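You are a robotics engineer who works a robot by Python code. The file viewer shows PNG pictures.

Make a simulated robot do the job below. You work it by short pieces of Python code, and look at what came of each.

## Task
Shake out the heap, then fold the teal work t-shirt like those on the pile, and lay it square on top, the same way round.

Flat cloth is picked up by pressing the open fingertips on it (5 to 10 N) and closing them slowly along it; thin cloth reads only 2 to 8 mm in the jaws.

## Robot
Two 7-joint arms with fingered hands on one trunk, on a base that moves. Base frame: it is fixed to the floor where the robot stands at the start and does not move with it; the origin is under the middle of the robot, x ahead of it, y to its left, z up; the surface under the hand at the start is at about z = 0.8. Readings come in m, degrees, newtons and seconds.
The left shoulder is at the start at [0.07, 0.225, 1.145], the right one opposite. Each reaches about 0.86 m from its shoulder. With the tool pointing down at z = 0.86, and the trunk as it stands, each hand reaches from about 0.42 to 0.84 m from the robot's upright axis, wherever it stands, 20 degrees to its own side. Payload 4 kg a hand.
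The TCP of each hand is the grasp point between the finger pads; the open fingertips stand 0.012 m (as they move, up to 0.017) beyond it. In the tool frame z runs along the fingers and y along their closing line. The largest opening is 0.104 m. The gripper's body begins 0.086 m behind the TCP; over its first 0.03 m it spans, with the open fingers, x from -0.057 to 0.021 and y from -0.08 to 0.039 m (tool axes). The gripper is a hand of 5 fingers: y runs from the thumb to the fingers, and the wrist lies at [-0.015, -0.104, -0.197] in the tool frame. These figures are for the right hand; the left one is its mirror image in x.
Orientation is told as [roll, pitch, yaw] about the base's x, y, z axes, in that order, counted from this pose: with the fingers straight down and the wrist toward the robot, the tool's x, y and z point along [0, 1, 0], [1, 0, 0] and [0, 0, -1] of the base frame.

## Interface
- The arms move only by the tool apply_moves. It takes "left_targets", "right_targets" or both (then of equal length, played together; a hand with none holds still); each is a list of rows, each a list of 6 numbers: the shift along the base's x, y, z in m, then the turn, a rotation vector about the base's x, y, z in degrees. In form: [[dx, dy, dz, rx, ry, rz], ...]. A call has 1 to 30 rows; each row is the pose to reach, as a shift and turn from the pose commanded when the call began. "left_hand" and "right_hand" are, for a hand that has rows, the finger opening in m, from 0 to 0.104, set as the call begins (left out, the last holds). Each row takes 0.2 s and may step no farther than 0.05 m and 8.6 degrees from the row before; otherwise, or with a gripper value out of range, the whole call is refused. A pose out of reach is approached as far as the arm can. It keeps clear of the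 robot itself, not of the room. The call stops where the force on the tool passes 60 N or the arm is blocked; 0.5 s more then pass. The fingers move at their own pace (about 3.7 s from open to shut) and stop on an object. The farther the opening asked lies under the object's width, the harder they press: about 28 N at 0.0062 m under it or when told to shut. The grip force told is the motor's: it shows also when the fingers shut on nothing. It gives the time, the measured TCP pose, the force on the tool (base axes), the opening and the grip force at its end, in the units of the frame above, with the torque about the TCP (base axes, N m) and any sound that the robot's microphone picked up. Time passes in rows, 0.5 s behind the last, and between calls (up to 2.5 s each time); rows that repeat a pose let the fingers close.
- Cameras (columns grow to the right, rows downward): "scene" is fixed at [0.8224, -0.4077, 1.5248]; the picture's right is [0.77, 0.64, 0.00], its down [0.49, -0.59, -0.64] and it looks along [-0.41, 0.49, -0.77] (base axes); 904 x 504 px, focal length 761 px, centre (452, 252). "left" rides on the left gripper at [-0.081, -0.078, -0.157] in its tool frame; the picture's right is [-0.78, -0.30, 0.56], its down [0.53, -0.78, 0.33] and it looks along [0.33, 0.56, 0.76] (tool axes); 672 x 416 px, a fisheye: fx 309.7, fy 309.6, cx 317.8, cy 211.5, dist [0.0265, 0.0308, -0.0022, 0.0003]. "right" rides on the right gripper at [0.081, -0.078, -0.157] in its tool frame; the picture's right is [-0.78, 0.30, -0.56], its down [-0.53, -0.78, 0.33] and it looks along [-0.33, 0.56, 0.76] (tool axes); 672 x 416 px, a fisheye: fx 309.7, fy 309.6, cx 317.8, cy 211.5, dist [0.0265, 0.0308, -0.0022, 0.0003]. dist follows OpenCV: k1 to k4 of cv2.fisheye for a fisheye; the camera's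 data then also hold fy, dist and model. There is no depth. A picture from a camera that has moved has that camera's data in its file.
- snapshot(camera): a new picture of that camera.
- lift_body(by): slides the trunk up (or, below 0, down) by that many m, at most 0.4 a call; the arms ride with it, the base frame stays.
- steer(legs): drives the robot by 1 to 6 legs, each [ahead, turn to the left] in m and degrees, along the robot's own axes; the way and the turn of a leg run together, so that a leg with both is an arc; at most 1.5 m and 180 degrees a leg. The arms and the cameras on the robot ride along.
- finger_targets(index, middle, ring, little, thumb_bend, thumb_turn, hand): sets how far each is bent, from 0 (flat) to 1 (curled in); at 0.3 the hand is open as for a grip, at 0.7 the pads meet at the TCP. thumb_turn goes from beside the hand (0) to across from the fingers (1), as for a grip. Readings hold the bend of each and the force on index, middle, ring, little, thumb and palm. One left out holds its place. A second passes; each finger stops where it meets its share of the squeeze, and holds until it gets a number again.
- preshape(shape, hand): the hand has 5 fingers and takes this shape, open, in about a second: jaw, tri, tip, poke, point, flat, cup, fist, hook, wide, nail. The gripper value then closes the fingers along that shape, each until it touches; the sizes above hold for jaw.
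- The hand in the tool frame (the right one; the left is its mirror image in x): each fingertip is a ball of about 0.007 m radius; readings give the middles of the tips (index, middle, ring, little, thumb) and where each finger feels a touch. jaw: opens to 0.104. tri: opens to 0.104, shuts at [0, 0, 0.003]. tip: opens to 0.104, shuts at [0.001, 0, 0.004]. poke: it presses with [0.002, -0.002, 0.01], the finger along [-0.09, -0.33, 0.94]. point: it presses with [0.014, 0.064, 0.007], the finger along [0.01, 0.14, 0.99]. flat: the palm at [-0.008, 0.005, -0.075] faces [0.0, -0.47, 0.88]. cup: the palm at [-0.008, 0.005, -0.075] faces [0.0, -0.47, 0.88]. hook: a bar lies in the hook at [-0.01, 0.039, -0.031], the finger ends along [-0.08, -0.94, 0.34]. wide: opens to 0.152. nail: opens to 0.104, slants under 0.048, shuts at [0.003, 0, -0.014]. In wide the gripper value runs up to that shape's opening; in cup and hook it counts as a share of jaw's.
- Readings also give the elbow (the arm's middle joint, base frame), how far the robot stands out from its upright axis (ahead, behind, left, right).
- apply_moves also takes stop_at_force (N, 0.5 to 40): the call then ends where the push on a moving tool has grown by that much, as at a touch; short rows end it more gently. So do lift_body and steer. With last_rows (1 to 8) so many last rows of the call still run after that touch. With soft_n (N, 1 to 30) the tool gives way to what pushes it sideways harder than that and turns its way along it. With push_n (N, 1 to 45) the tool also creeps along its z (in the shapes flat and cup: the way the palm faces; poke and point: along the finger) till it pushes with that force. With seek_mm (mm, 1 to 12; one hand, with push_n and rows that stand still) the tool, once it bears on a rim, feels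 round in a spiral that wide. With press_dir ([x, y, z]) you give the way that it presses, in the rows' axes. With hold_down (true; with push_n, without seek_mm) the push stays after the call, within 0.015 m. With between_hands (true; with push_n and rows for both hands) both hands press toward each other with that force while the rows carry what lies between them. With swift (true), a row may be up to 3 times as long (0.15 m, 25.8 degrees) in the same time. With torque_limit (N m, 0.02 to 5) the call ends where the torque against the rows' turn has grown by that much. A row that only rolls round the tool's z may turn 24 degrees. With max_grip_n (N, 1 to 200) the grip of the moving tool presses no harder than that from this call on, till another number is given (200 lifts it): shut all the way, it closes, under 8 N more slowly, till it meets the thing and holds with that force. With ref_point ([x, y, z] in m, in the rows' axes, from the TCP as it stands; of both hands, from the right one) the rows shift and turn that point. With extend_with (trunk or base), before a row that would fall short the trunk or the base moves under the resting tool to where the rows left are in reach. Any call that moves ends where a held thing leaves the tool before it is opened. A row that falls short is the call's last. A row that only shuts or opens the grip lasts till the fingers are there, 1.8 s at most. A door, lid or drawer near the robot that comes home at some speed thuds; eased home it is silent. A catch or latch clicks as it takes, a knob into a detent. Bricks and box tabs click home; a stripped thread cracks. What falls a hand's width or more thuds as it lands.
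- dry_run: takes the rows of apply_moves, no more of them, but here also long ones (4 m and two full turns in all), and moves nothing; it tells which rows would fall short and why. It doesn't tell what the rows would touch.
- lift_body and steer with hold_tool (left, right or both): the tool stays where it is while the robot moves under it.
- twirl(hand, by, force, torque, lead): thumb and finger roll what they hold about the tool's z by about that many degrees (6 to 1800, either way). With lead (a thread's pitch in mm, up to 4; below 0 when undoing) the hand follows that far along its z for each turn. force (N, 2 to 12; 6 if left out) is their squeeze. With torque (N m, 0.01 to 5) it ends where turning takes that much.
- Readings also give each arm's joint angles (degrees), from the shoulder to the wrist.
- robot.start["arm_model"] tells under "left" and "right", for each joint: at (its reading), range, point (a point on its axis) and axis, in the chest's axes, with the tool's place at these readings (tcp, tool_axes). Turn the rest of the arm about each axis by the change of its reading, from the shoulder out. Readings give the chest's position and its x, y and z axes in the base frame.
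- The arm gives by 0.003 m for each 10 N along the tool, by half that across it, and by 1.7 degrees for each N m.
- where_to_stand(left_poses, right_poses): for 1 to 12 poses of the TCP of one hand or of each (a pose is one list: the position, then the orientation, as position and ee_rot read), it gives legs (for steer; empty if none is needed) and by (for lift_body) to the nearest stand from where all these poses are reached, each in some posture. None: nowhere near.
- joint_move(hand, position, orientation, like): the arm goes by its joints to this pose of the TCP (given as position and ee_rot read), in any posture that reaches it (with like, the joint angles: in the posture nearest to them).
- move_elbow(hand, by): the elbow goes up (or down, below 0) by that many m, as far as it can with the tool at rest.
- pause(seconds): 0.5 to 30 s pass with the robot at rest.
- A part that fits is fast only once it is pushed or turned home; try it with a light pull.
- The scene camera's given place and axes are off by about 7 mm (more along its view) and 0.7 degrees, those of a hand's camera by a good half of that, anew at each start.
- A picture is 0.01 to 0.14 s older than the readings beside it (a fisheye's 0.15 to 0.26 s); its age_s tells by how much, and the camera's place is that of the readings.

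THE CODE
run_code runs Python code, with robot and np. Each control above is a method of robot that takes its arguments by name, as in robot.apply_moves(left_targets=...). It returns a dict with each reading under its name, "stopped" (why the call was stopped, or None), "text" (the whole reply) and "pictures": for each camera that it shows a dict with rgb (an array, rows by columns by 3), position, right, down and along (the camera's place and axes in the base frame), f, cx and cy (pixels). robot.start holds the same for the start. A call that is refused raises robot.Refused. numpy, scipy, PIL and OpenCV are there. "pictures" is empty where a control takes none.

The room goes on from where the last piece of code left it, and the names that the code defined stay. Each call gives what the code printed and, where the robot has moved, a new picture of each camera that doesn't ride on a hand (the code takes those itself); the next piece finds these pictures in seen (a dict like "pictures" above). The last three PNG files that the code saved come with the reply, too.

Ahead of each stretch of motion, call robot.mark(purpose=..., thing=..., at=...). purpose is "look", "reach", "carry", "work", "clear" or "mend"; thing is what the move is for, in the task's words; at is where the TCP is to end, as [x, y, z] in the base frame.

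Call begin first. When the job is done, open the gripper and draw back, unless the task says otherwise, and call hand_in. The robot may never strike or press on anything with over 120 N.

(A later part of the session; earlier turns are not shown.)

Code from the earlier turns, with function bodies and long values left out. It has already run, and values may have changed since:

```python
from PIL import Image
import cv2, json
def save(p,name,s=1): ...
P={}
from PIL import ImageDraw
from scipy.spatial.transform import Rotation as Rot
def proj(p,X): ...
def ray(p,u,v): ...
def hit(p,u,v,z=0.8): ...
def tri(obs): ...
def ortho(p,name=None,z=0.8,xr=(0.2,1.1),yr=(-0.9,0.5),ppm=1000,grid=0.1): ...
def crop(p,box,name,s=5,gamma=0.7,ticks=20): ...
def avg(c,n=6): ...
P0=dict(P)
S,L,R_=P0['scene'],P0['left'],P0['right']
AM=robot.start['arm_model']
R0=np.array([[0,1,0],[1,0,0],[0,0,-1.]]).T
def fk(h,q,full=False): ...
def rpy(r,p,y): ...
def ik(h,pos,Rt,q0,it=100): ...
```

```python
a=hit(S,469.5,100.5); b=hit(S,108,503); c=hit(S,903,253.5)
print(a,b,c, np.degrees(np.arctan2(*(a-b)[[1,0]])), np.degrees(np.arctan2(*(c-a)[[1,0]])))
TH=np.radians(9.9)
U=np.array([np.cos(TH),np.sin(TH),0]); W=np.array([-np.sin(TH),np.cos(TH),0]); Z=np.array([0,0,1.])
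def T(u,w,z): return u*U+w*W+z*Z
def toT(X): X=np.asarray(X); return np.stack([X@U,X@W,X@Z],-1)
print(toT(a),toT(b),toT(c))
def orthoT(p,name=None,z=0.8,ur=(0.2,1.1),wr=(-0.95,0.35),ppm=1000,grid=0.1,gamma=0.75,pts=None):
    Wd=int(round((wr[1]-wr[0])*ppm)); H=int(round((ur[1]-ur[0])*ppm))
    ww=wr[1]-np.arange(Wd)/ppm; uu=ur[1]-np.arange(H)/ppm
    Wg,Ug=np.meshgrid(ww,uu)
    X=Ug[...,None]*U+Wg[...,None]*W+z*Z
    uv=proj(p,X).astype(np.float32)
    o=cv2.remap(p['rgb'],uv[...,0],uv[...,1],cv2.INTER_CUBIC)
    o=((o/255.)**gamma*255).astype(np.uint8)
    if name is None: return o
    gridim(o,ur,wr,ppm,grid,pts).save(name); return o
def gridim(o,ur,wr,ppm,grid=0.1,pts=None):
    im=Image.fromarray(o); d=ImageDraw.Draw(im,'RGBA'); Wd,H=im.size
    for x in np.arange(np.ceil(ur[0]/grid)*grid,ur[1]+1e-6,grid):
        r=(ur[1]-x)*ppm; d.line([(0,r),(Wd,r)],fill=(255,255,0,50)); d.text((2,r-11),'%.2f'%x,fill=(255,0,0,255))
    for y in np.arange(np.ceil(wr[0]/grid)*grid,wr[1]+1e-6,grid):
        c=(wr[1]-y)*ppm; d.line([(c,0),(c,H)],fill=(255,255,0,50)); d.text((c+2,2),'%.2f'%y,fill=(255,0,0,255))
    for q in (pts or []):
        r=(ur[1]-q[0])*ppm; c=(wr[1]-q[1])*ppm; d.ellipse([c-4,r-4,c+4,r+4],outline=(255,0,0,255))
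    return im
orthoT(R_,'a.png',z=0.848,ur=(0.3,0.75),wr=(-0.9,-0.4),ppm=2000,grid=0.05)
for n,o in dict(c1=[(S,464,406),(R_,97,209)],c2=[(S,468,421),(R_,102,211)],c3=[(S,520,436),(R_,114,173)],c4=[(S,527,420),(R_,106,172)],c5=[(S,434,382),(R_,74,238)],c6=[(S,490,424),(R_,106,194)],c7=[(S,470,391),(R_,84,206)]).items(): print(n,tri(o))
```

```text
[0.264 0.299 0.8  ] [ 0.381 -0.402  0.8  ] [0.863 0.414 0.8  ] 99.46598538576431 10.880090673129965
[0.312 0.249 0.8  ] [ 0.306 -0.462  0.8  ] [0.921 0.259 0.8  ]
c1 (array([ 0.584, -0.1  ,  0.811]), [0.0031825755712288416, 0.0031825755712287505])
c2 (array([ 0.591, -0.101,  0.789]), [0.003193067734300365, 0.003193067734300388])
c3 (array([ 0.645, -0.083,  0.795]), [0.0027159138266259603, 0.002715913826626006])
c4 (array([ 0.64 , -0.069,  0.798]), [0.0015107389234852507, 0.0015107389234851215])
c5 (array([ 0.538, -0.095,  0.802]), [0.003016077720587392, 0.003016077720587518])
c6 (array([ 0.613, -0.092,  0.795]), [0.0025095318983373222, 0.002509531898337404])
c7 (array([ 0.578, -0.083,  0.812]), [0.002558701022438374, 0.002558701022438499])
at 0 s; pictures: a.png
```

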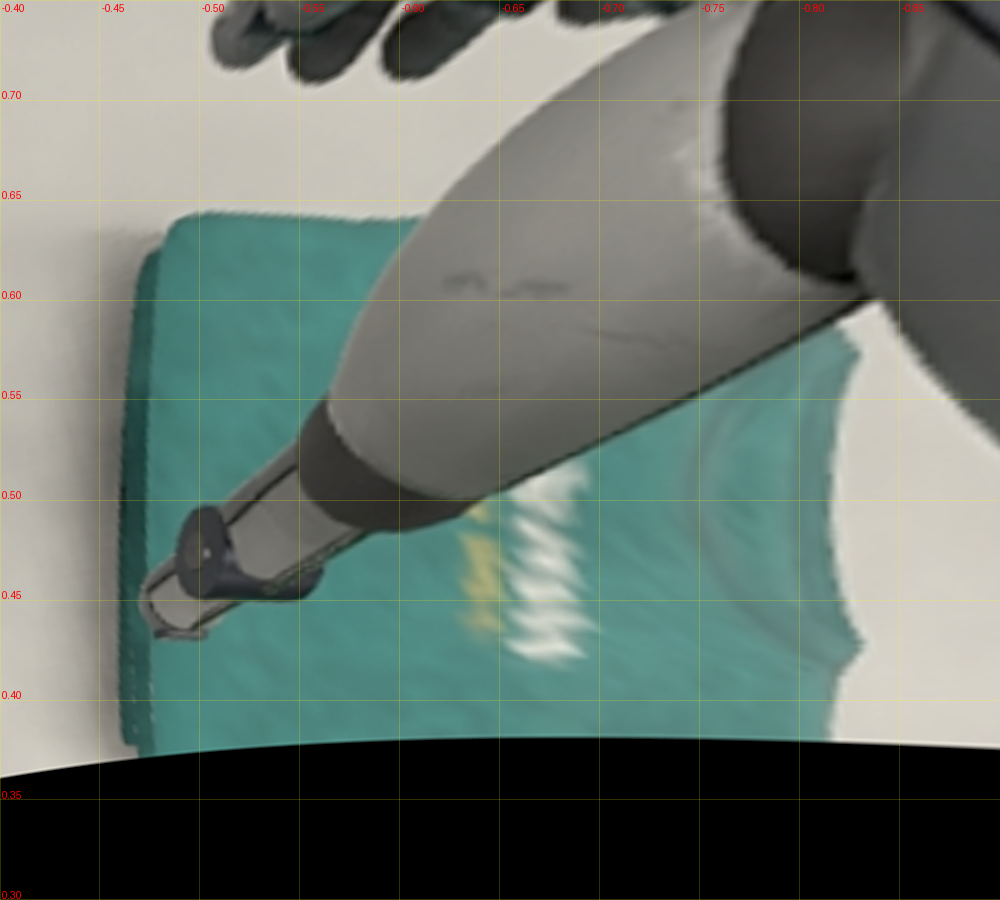

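```python
ST=dict(robot.start)
def upd(r,show=True):
    global ST
    ST={**ST,**{k:v for k,v in r.items() if k not in('pictures',)}}
    if show:
        print('t',r.get('time'),'stopped',r.get('stopped'))
        for h in ('left','right'):
            print(h,ST[h+'_position'],ST[h+'_ee_rot'],'F',ST[h+'_contact_force'],'w',ST[h+'_grip_width'],'gf',ST[h+'_grip_force'],'q',np.round(ST[h+'_joint angles']),'ff',ST[h+'_finger forces'])
        print('base',ST['robot x, y, heading'],'chest',ST['chest position'])
    return r
pre=np.array([0.612,-0.082,0.93])
q,e=ik('right',pre-np.array([0,0,1.145]),rpy(0,0,15),[67,51,-87,110,37,-65,70]); print(q,e)
robot.mark(purpose='reach',thing='collar of the teal t-shirt',at=[0.612,-0.082,0.81])
r=upd(robot.joint_move(hand='right',position=list(pre),orientation=[0,0,15],like=[float(x) for x in q]))
print(r['text'])
def snap(n=3):
    global P
    P={c:avg(c,n) for c in ('left','right','scene')}
    return P
snap(); save(P['right'],'a.png',2); save(P['left'],'b.png',2)
```

```text
[ 81.865  33.176 -82.128  96.362  55.355 -69.612  51.67 ] 0.0001491166231372257
t 4.6 stopped None
left [0.5143, 0.1069, 1.0479] [0.1, 0.1, 0.0] F [-0.2, 0.8, 1.3] w 0.1036 gf 0.0 q [ 92.  38. -74. 117.  63. -96.  74.] ff [0.1, 0.1, 0.1, 0.0, 0.0, 0.0]
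right [0.6119, -0.0821, 0.9299] [0.0, -0.2, 15.0] F [1.0, 1.1, 0.5] w 0.104 gf 0.1 q [ 79.  33. -78.  97.  54. -72.  50.] ff [0.1, 0.0, 0.1, 0.0, 0.0, 0.0]
base [-0.0014, -0.0007, 0.1] chest [0.0002, -0.0001, 1.1451]
time: 4.6
left_position: [0.5143, 0.1069, 1.0479]
left_ee_rot: [0.1, 0.1, 0.0]
left_contact_force: [-0.2, 0.8, 1.3]
left_wrist_torque: [-0.09, 0.04, -0.16]
left_grip_width: 0.1036
left_grip_force: 0.0
left_shape: jaw
left_bend: [0.3, 0.3, 0.3, 0.3, 0.3, 0.97]
left_finger forces: [0.1, 0.1, 0.1, 0.0, 0.0, 0.0]
left_fingertips: [[-0.0061, 0.0589, 0.0033], [0.0113, 0.0595, 0.0039], [0.0281, 0.0604, -0.0002], [0.0426, 0.0572, -0.0188], [-0.0003, -0.0591, 0.0026]]
left_joint angles: [92.4, 38.0, -73.6, 116.9, 63.4, -96.4, 73.5]
left_elbow: [0.341, 0.413, 1.162]
right_position: [0.6119, -0.0821, 0.9299]
right_ee_rot: [0.0, -0.2, 15.0]
right_contact_force: [1.0, 1.1, 0.5]
right_wrist_torque: [-0.22, 0.21, -0.08]
right_grip_width: 0.104
right_grip_force: 0.1
right_shape: jaw
right_bend: [0.3, 0.3, 0.3, 0.3, 0.3, 0.97]
right_finger forces: [0.1, 0.0, 0.1, 0.0, 0.0, 0.0]
right_fingertips: [[0.0059, 0.058, 0.0028], [-0.0111, 0.0596, 0.0043], [-0.0279, 0.0588, 0.0008], [-0.0432, 0.0571, -0.0187], [-0.0002, -0.059, 0.0023]]
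right_joint angles: [79.1, 32.9, -78.5, 96.6, 53.6, -71.5, 50.4]
right_elbow: [0.353, -0.388, 1.095]
trunk travel left (down, up): [-0.64, 0.3]
robot x, y, heading: [-0.0014, -0.0007, 0.1]
stands out: [0.69, 0.27, 0.48, 0.46]
chest position: [0.0002, -0.0001, 1.1451]
chest axes: [[1.0, 0.0, -0.0001], [0.0, 1.0, 0.0001], [0.0001, -0.0001, 1.0]]
at 5 s; pictures: scene, a.png, b.png
```

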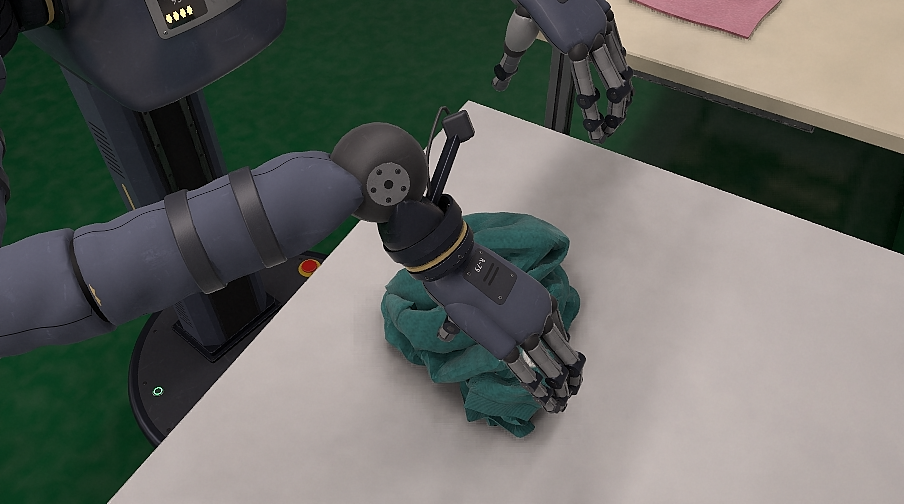

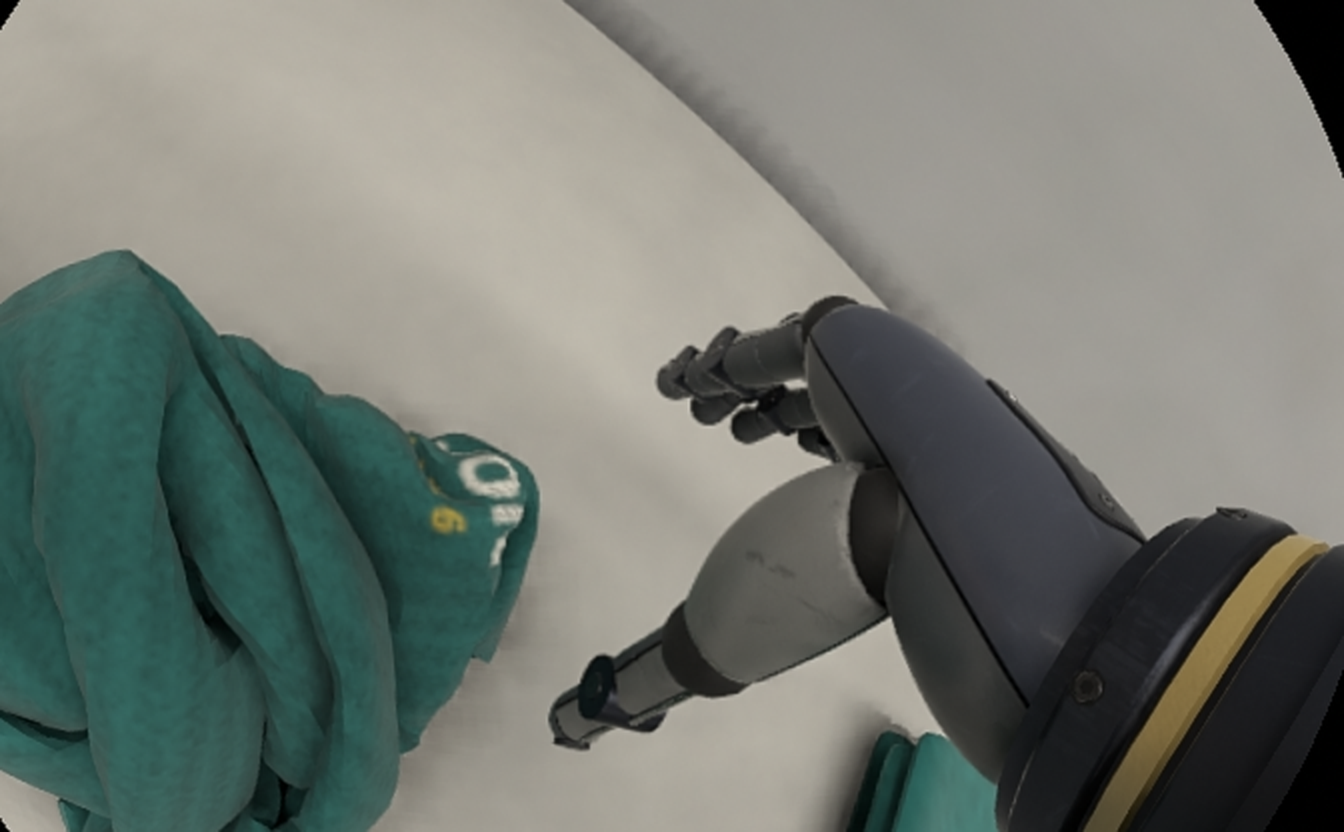

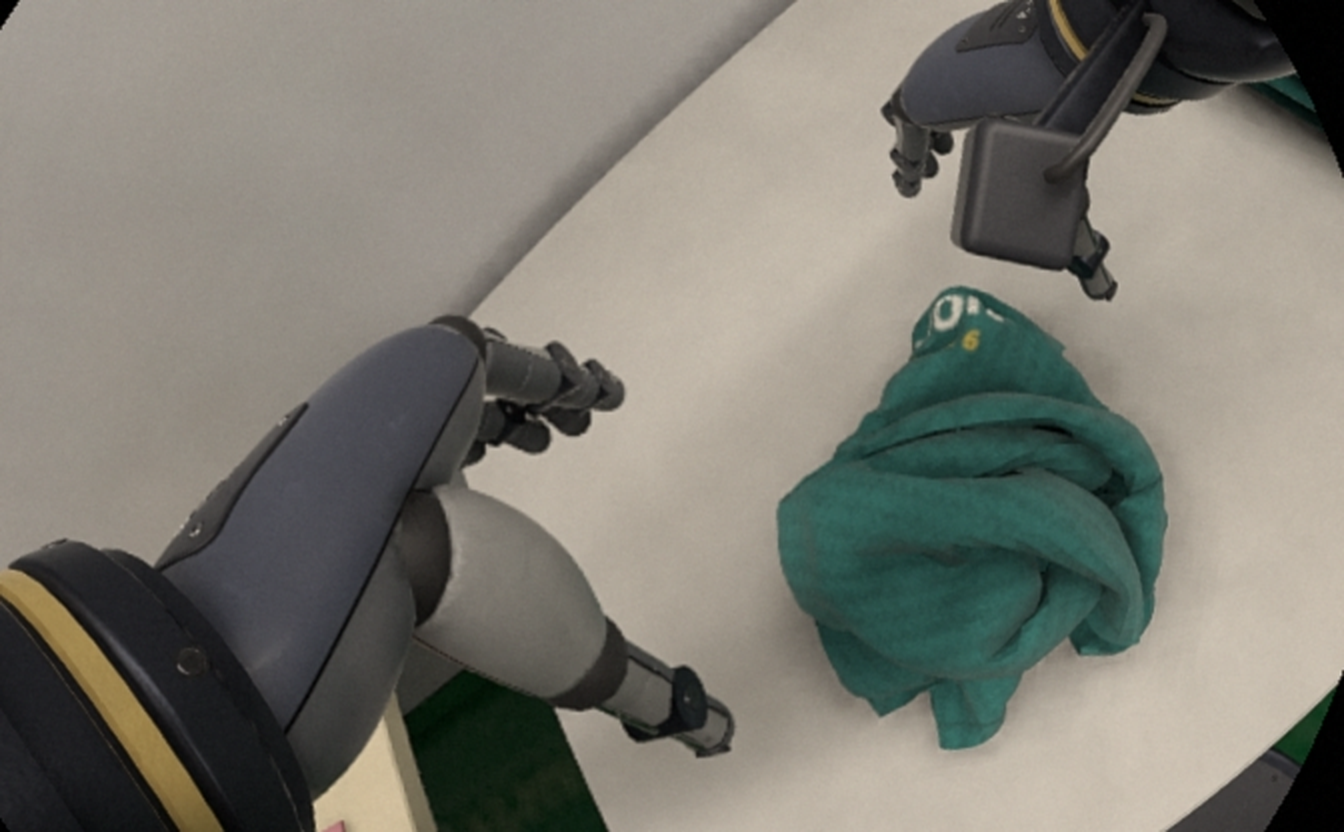

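```python
from scipy.spatial.transform import Slerp
from scipy.interpolate import PchipInterpolator
P1=dict(P)
def cur(h): return np.array(ST[h+'_position']), rpy(*ST[h+'_ee_rot'])
def plan(ways,step=0.04,rstep=7.5,n=None,ease=True):
    # ways: {hand:[(pos,R or None),...]} same count per hand -> rows along a smooth curve
    cv={}
    for h,wl in ways.items():
        p0,r0=cur(h); ps=[p0]; rs=[r0]
        for p,r in wl:
            ps.append(ps[-1] if p is None else np.array(p,float)); rs.append(rs[-1] if r is None else r)
        cv[h]=(np.array(ps),Rot.from_matrix(np.array(rs)))
    K=len(next(iter(cv.values()))[0])
    seg=np.zeros(K-1)
    for ps,rs in cv.values():
        seg=np.maximum(seg,np.linalg.norm(np.diff(ps,axis=0),axis=1)/step)
        seg=np.maximum(seg,np.degrees((rs[1:]*rs[:-1].inv()).magnitude())/rstep)
    seg=np.maximum(seg,1e-3); s=np.r_[0,np.cumsum(seg)]
    N=n or max(1,int(np.ceil(s[-1]))+(1 if ease and s[-1]>2 else 0))
    while True:
        wts=np.ones(N)
        if ease and N>3: wts[0]=wts[-1]=0.5
        t=np.minimum(np.cumsum(wts)/wts.sum()*s[-1],s[-1])
        out={}; ok=True
        for h,(ps,rs) in cv.items():
            pp=PchipInterpolator(s,ps)(t) if K>2 else ps[0]+(ps[1]-ps[0])*(t/s[-1])[:,None]
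            rr=Slerp(s,rs)(t); out[h]=(pp,rr)
            ap=np.vstack([ps[:1],pp]); ar=Rot.concatenate([rs[:1],rr])
            if np.linalg.norm(np.diff(ap,axis=0),axis=1).max()>max(0.049,step*1.2) or np.degrees((ar[1:]*ar[:-1].inv()).magnitude()).max()>max(8.5,rstep*1.1): ok=False
        if ok: return out
        N+=1
def torows(h,pp,rr):
    p0,r0=cur(h)
    return np.hstack([pp-p0,np.degrees((rr*Rot.from_matrix(r0).inv()).as_rotvec())]).round(5).tolist()
def dry(ways,**k):
    out=plan(ways,**k); kw={}
    for h,(pp,rr) in out.items():
        idx=np.unique(np.linspace(0,len(pp)-1,min(30,len(pp))).round().astype(int))
        kw[h+'_targets']=torows(h,pp[idx],rr[idx])
    t=robot.dry_run(**kw)['text']; print(len(pp),'rows:',t); return t
def go(ways,step=0.04,rstep=7.5,n=None,ease=True,hold=0,show=True,**kw):
    out=plan(ways,step,rstep,n,ease); N=len(next(iter(out.values()))[0])
    idx=list(range(N))+[N-1]*hold
    nch=int(np.ceil(len(idx)/30))
    for ch in np.array_split(np.array(idx),nch):
        k=dict(kw)
        for h,(pp,rr) in out.items(): k[h+'_targets']=torows(h,pp[ch],rr[ch])
        r=upd(robot.apply_moves(**k),False)
        if r['stopped']: break
    upd(r,show)
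    for h,(pp,rr) in out.items():
        e=np.linalg.norm(cur(h)[0]-pp[-1])
        if e>0.006 and not r['stopped']: print('!!',h,'off by',round(e,3))
    ex=[l for l in r['text'].split('\n') if l.split(':')[0] not in robot.start]
    if ex and show: print(ex)
    return r
print(tri([(S,464,406),(R_,97,209),(P['right'],245,330)]), tri([(R_,97,209),(P['right'],245,330)]))
print('6',tri([(L,485,169.5),(R_,58,152.5),(P['right'],224,260)]))
p,Rm=cur('right')
tips=p+np.array(ST['right_fingertips'])@Rm.T
def overlay(pc,pts,box,name,s=5):
    crop(pc,box,name,s); im=Image.open(name); d=ImageDraw.Draw(im)
    for i,(u,v) in enumerate(proj(pc,np.array(pts))):
        x=(u-box[0]+0.5)*s; y=(v-box[1]+0.5)*s; d.ellipse([x-5,y-5,x+5,y+5],outline=(255,0,0)); d.text((x+6,y),str(i),fill=(255,255,0))
    im.save(name)
low=tips-[0,0,0.12]
overlay(P['scene'],np.vstack([tips,low]),(400,290,620,470),'a.png')
overlay(P['left'],np.vstack([tips,low]),(420,50,600,220),'b.png')
```

```text
(array([ 0.584, -0.102,  0.816]), [0.0028699373496516717, 0.004154063230883416, 0.0018217997454144615]) (array([ 0.581, -0.101,  0.827]), [0.0003864261082838817, 0.00038642610828393644])
6 (array([ 0.591, -0.04 ,  0.885]), [0.0031776075545160163, 0.0016629432530228586, 0.002439329604180773])
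at 5 s; pictures: a.png, b.png
```

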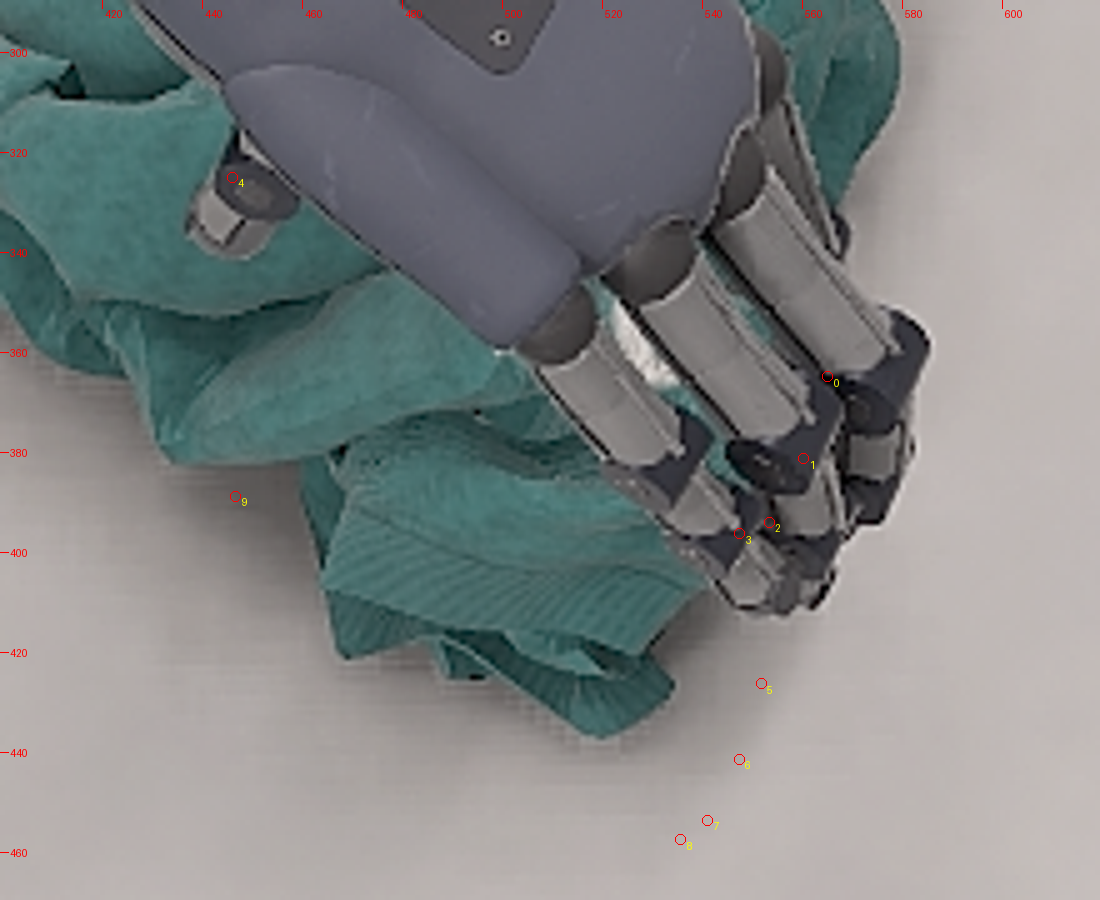

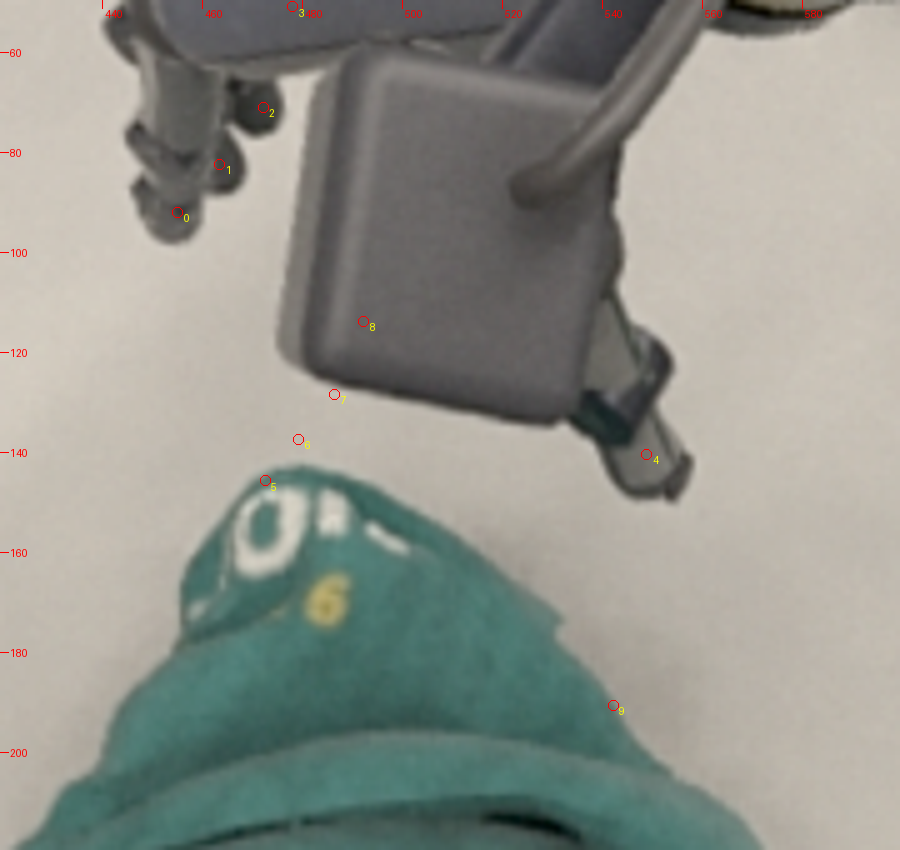

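```python
g=np.array([0.606,-0.067,0.835])
robot.mark(purpose='reach',thing='collar of the teal t-shirt',at=[0.606,-0.067,0.812])
go({'right':[(g+[0,0,0.04],None),(g,None)]},step=0.03,show=False)
r=go({'right':[(g-[0,0,0.04],None)]},step=0.005,ease=False,stop_at_force=6)
print(r['right_fingertips'])
snap(); save(P['right'],'a.png',2); crop(P['scene'],(400,290,620,470),'b.png')
```

```text
t 8.1 stopped stopped in row 7 (right hand): the force on the tool changed by as much as was asked; the commanded pose now lies on the row's line, as far along as the tool got
left [0.5138, 0.107, 1.048] [0.1, 0.1, 0.0] F [-1.1, 0.7, 1.3] w 0.1036 gf 0.0 q [ 92.  38. -74. 117.  64. -96.  74.] ff [0.1, 0.0, 0.0, 0.0, 0.0, 0.1]
right [0.6064, -0.067, 0.8111] [-0.1, -0.2, 15.1] F [1.0, 0.2, 1.8] w 0.104 gf 0.0 q [ 68.  30. -84.  92.  41. -62.  55.] ff [0.0, 0.0, 0.0, 0.0, 0.0, 0.0]
base [-0.0014, -0.0007, 0.1] chest [-0.0003, -0.0, 1.1447]
["right joints allow a turn about the tool's z of: [130.0, -120.0]", "stopped in row 7 (right hand): the force on the tool changed by as much as was asked; the commanded pose now lies on the row's line, as far along as the tool got"]
[[0.0059, 0.058, 0.0028], [-0.0111, 0.0596, 0.0043], [-0.0279, 0.0588, 0.0008], [-0.0432, 0.0571, -0.0187], [-0.0002, -0.0599, 0.0011]]
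at 8 s; pictures: scene, a.png, b.png
```

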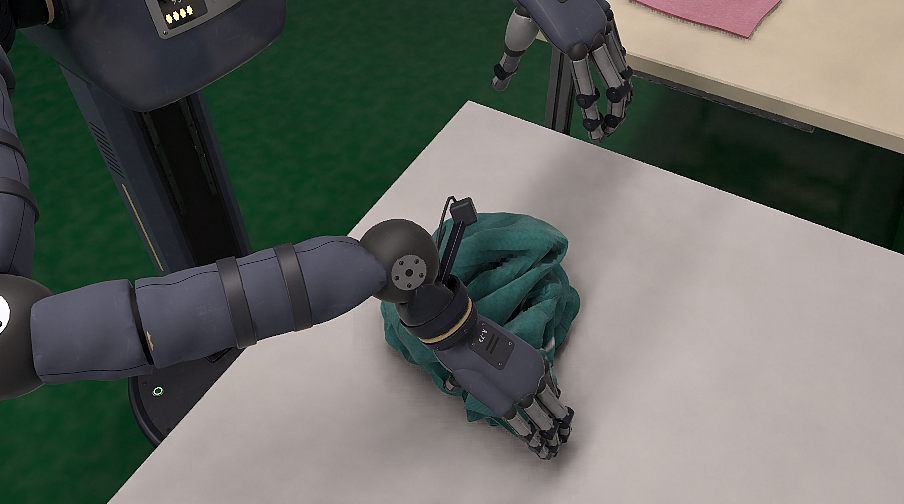

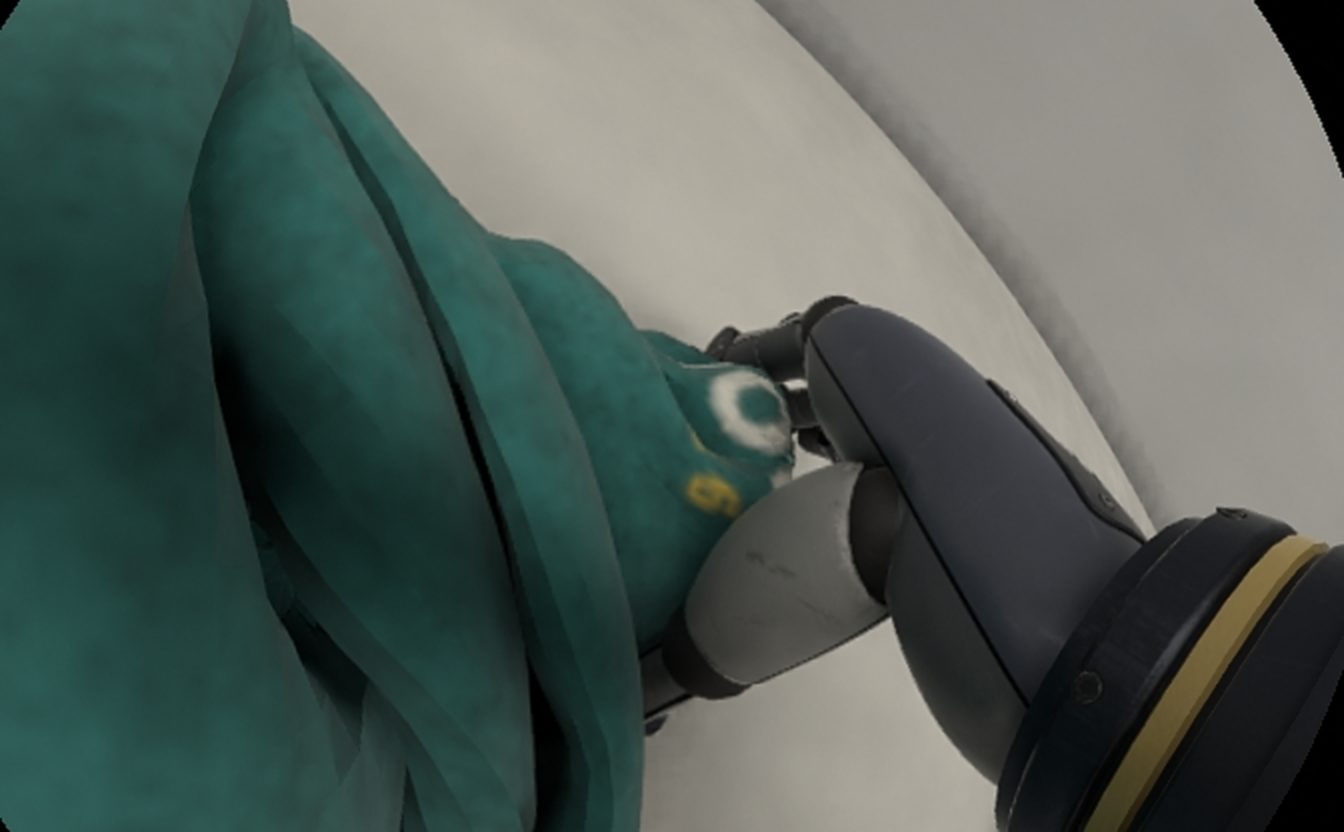

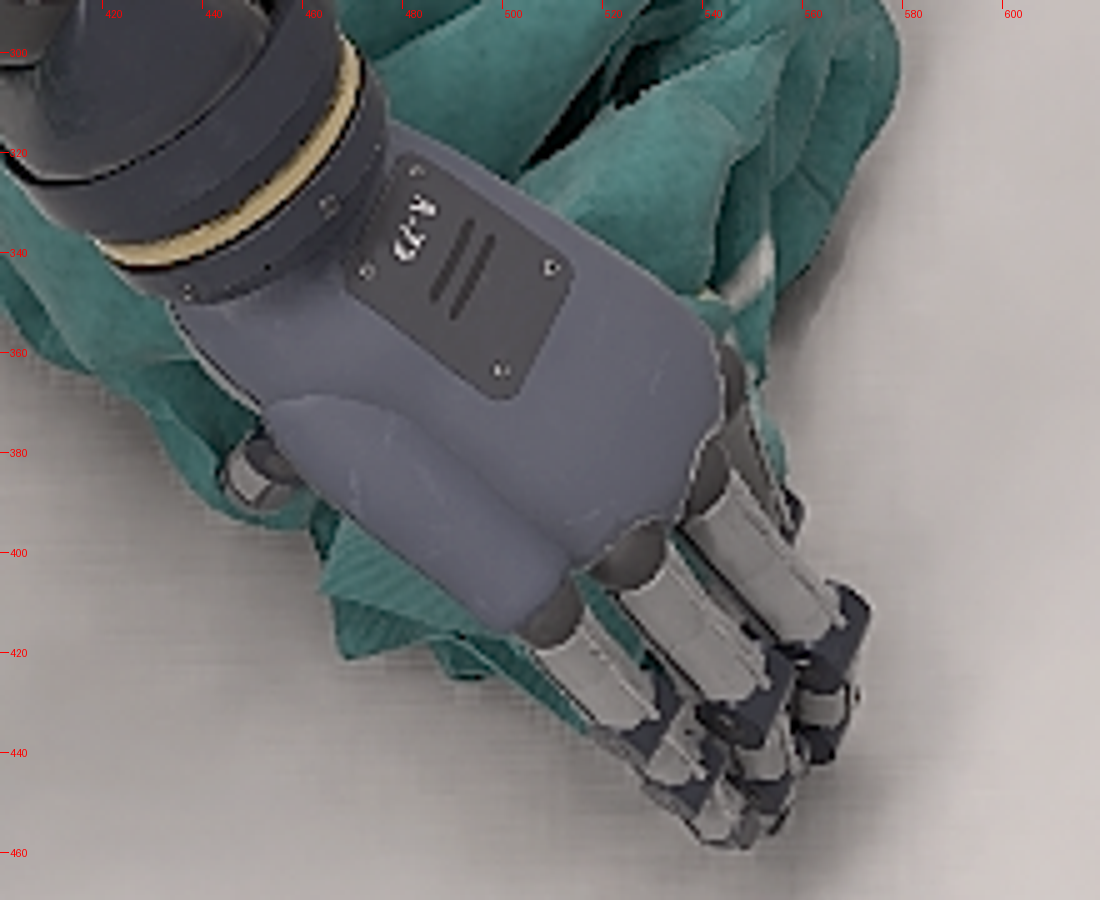

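```python
import time
robot.mark(purpose='reach',thing='collar of the teal t-shirt',at=[0.606,-0.067,0.812])
r=upd(robot.apply_moves(right_targets=[[0,0,0,0,0,0]]*18,right_hand=0.0,push_n=4))
print(r['right_fingertips'], r['right_bend'])
snap(); crop(P['scene'],(400,290,620,470),'b.png')
```

```text
t 15.7 stopped None
left [0.5138, 0.107, 1.0482] [0.1, 0.1, 0.0] F [-1.0, 0.7, 1.3] w 0.1036 gf 0.0 q [ 92.  38. -74. 117.  64. -96.  74.] ff [0.0, 0.0, 0.0, 0.0, 0.0, 0.1]
right [0.6057, -0.0675, 0.8123] [-0.1, 0.0, 15.1] F [-0.2, -0.5, 3.9] w 0.002 gf 28.0 q [ 68.  30. -84.  92.  41. -62.  55.] ff [0.0, 0.1, 0.0, 0.1, 0.0, 0.1]
base [-0.0014, -0.0007, 0.1] chest [-0.0004, 0.0, 1.1447]
[[0.0062, -0.0041, 0.0021], [-0.0112, -0.0034, 0.0019], [-0.0263, 0.0001, 0.0007], [-0.0428, 0.0403, -0.0118], [0.0009, -0.0231, 0.002]] [0.72, 0.73, 0.72, 0.45, 0.56, 1.0]
at 16 s; pictures: scene, b.png
```

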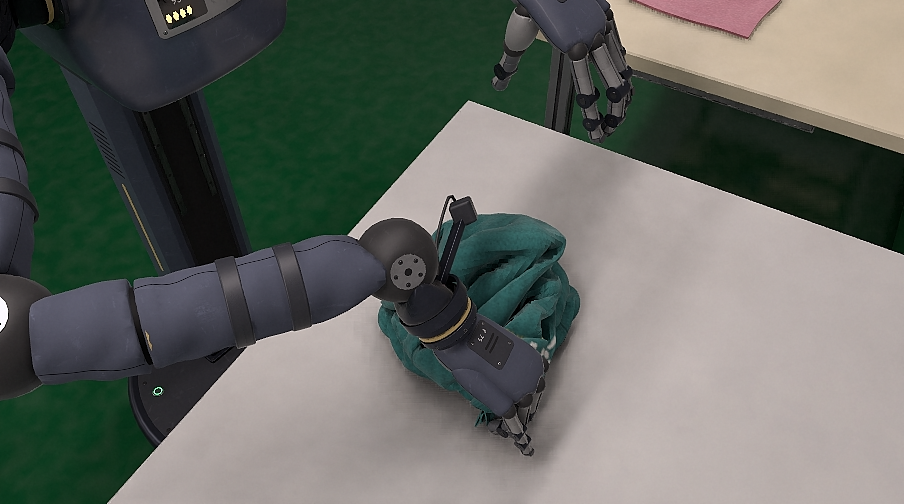

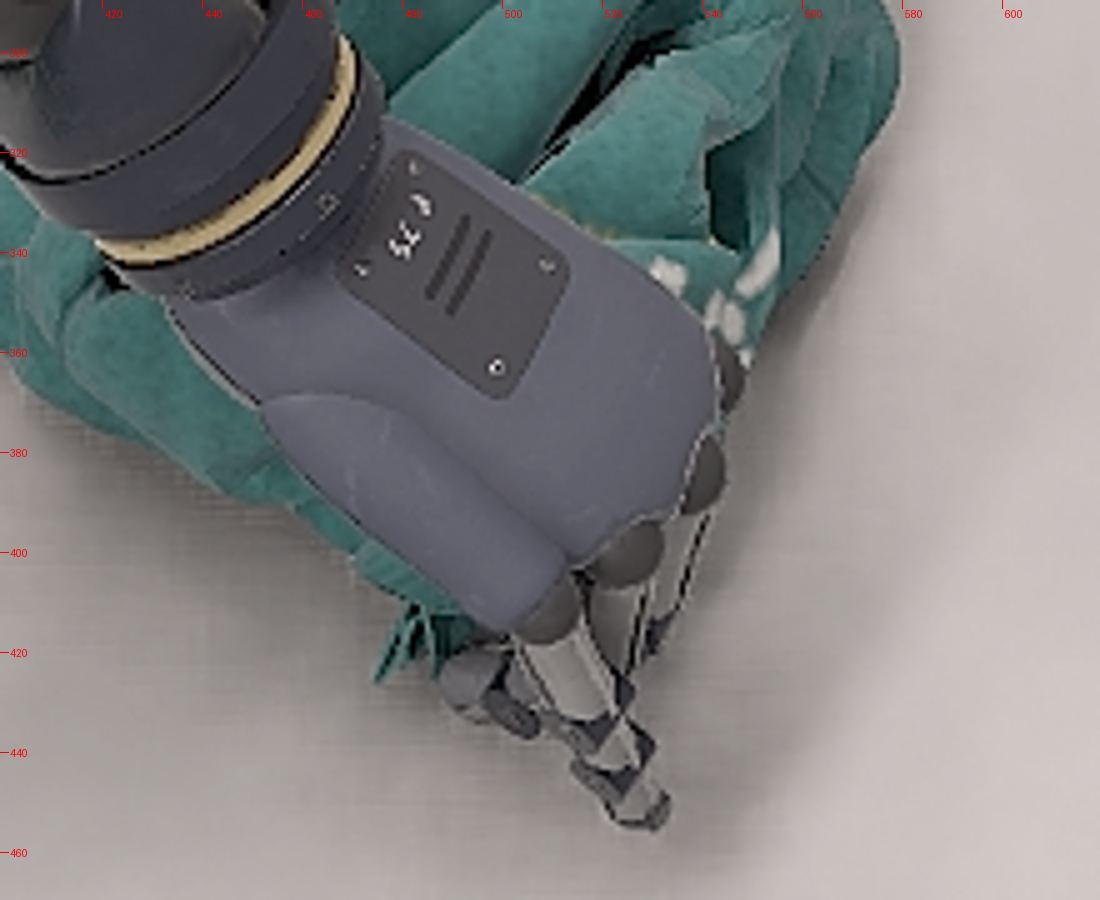

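```python
ways={'right':[([0.606,-0.067,0.90],None),([0.61,-0.06,1.16],rpy(0,-25,15))],
      'left':[([0.535,0.16,1.045],rpy(-20,0,-3)),([0.60,0.26,1.0],rpy(-75,0,-10))]}
t=dry(ways)
if t.startswith('every'):
    robot.mark(purpose='work',thing='teal t-shirt: lift it out of the heap',at=[0.61,-0.06,1.16])
    go(ways,step=0.03)
    snap(); crop(P['scene'],(330,60,700,460),'a.png',3); save(P['left'],'b.png',2); save(P['right'],'c.png',2)
```

```text
12 rows: every row is in reach
left fingertips at the last pose, as now bent (base frame): [[0.657, 0.246, 1.005], [0.658, 0.249, 0.988], [0.661, 0.257, 0.973], [0.662, 0.279, 0.963], [0.542, 0.268, 0.999]]
right fingertips at the last pose, as now bent (base frame): [[0.606, -0.055, 1.155], [0.611, -0.071, 1.155], [0.618, -0.086, 1.157], [0.652, -0.093, 1.186], [0.591, -0.064, 1.147]]
t 18.8 stopped None
left [0.6004, 0.26, 0.9991] [-75.1, -0.1, -10.0] F [0.9, -0.9, -1.7] w 0.1036 gf 0.1 q [ 48.  57. -44.  75. 141. -55.   2.] ff [0.1, 0.0, 0.0, 0.0, 0.1, 0.0]
right [0.6108, -0.0599, 1.1581] [0.3, -24.6, 14.8] F [1.3, -0.9, -2.6] w 0.0013 gf 27.7 q [ 94.  34. -68. 106.  49. -77.  56.] ff [0.0, 0.0, 0.1, 0.0, 0.1, 0.0]
base [-0.0014, -0.0007, 0.1] chest [0.0003, 0.0002, 1.1443]
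["left joints allow a turn about the tool's z of: [70.0, -120.0]", "right joints allow a turn about the tool's z of: [140.0, -190.0]"]
at 21 s; pictures: scene, a.png, b.png, c.png
```

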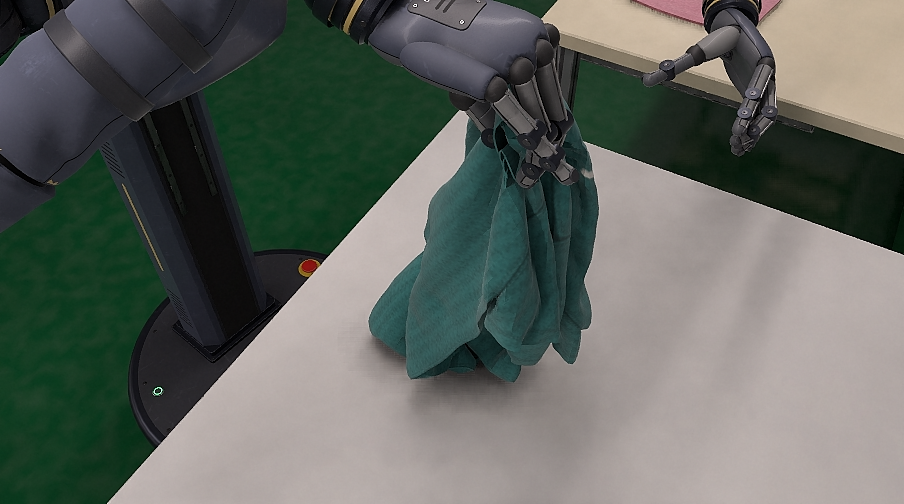

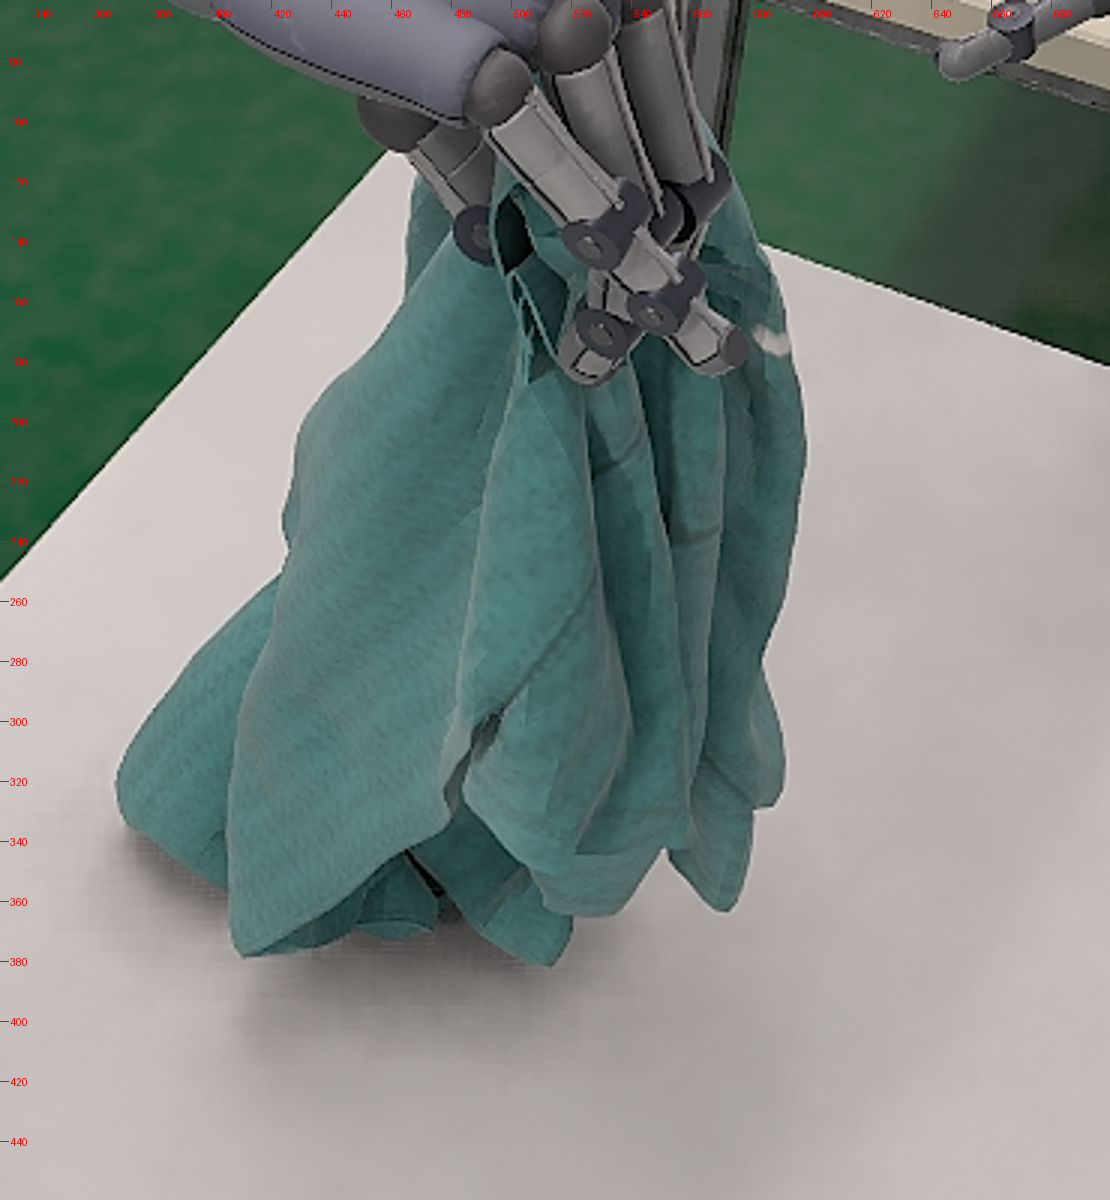

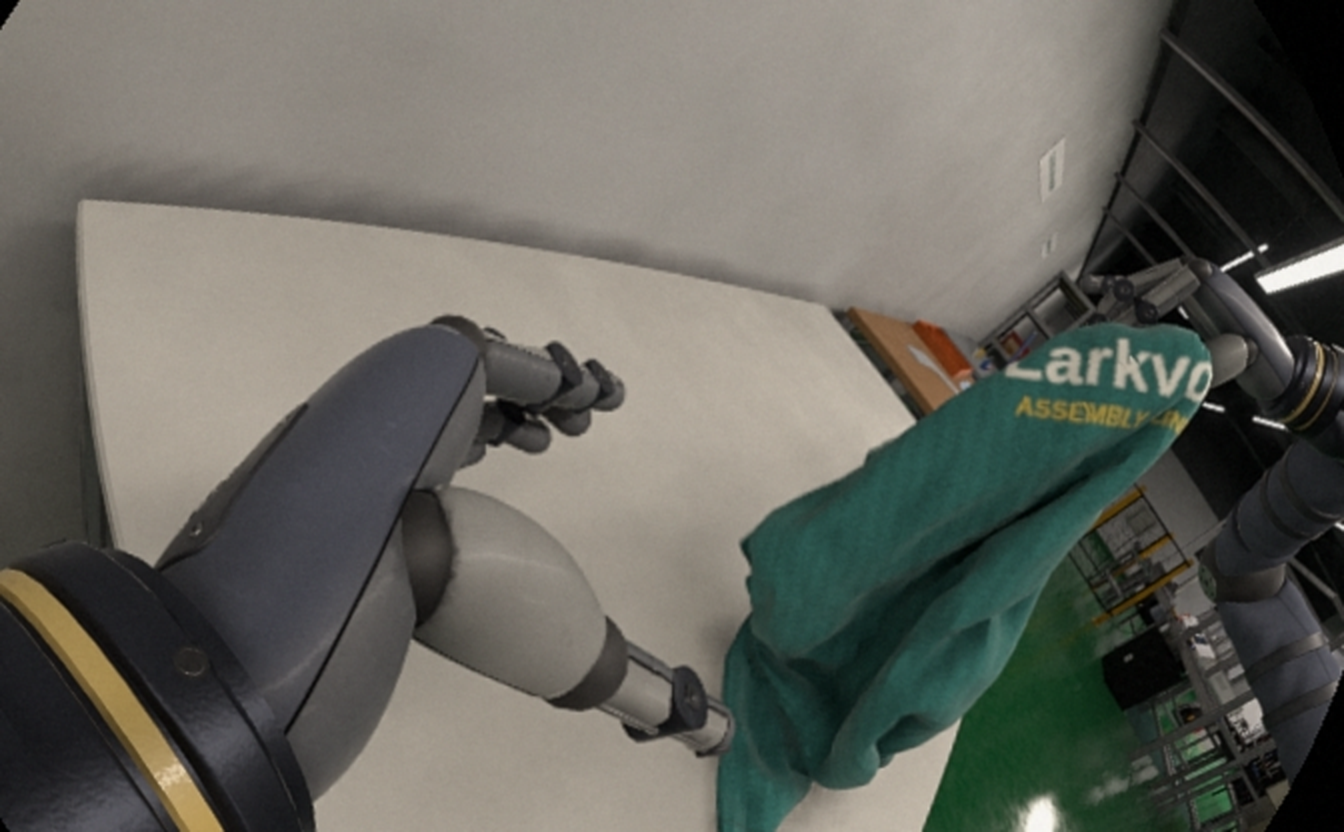

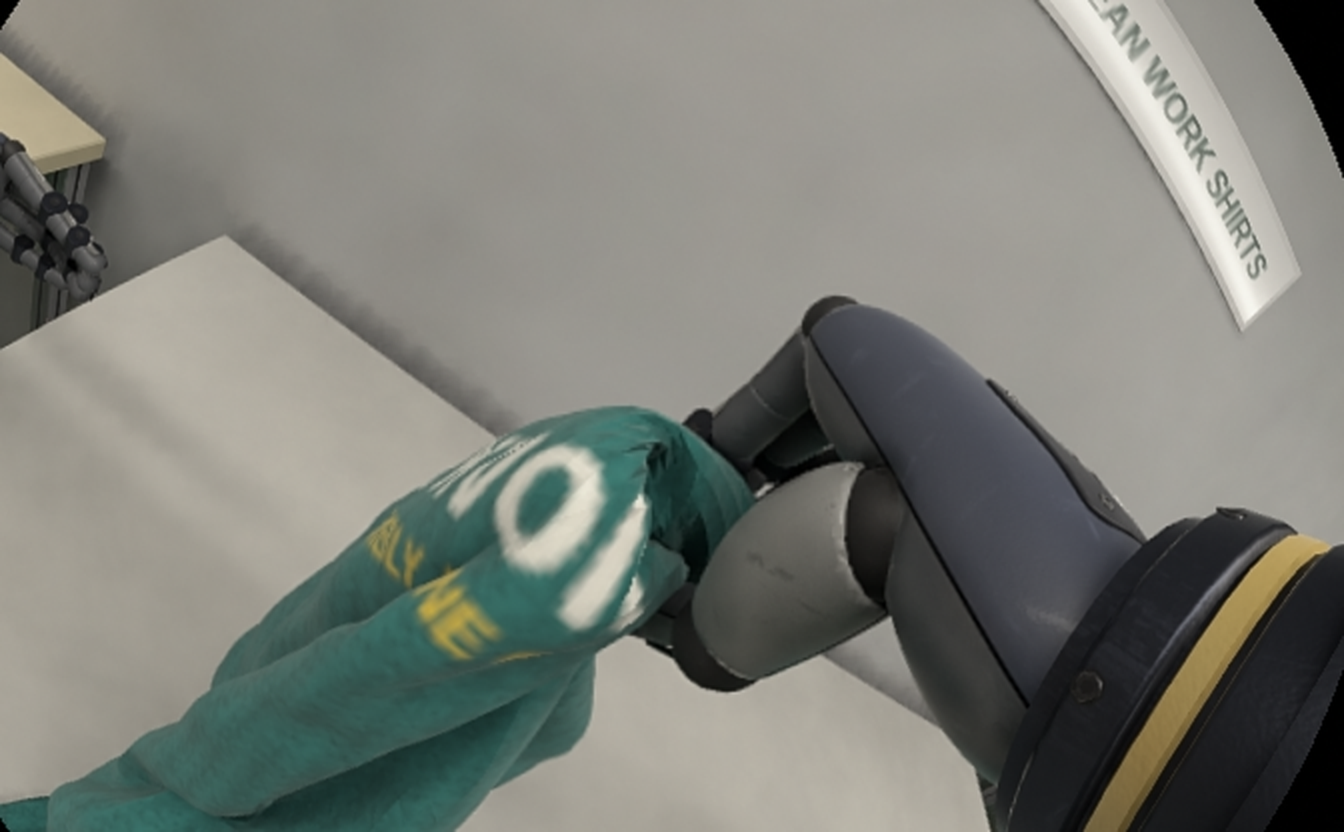

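```python
P2=dict(P)
def enh(p,box,name,s=5,ticks=20,clip=3.0,rot=0):
    q=dict(p); a=p['rgb']; lab=cv2.cvtColor(a,cv2.COLOR_RGB2LAB)
    lab[...,0]=cv2.createCLAHE(clipLimit=clip,tileGridSize=(8,6)).apply(lab[...,0]); q['rgb']=cv2.cvtColor(lab,cv2.COLOR_LAB2RGB)
    crop(q,box,name,s,0.9,ticks)
    if rot: Image.open(name).rotate(rot,expand=True).save(name)
enh(P['scene'],(440,140,610,390),'a.png',5.5)
enh(P['left'],(340,120,672,416),'b.png',3.8)
print(proj(P['left'],np.array(S['position'])))
print(hit(P['left'],41,100),hit(P['left'],414,153),hit(P['right'],113,118))
print(toT(hit(P['left'],41,100)),toT(hit(P['left'],414,153)),toT(hit(P['right'],113,118)))
```

```text
[597.385  34.948]
[0.989 0.44  0.8  ] [ 1.255 -1.065  0.8  ] [1.002 0.44  0.8  ]
[1.05  0.263 0.8  ] [ 1.053 -1.265  0.8  ] [1.063 0.261 0.8  ]
at 21 s; pictures: a.png, b.png
```

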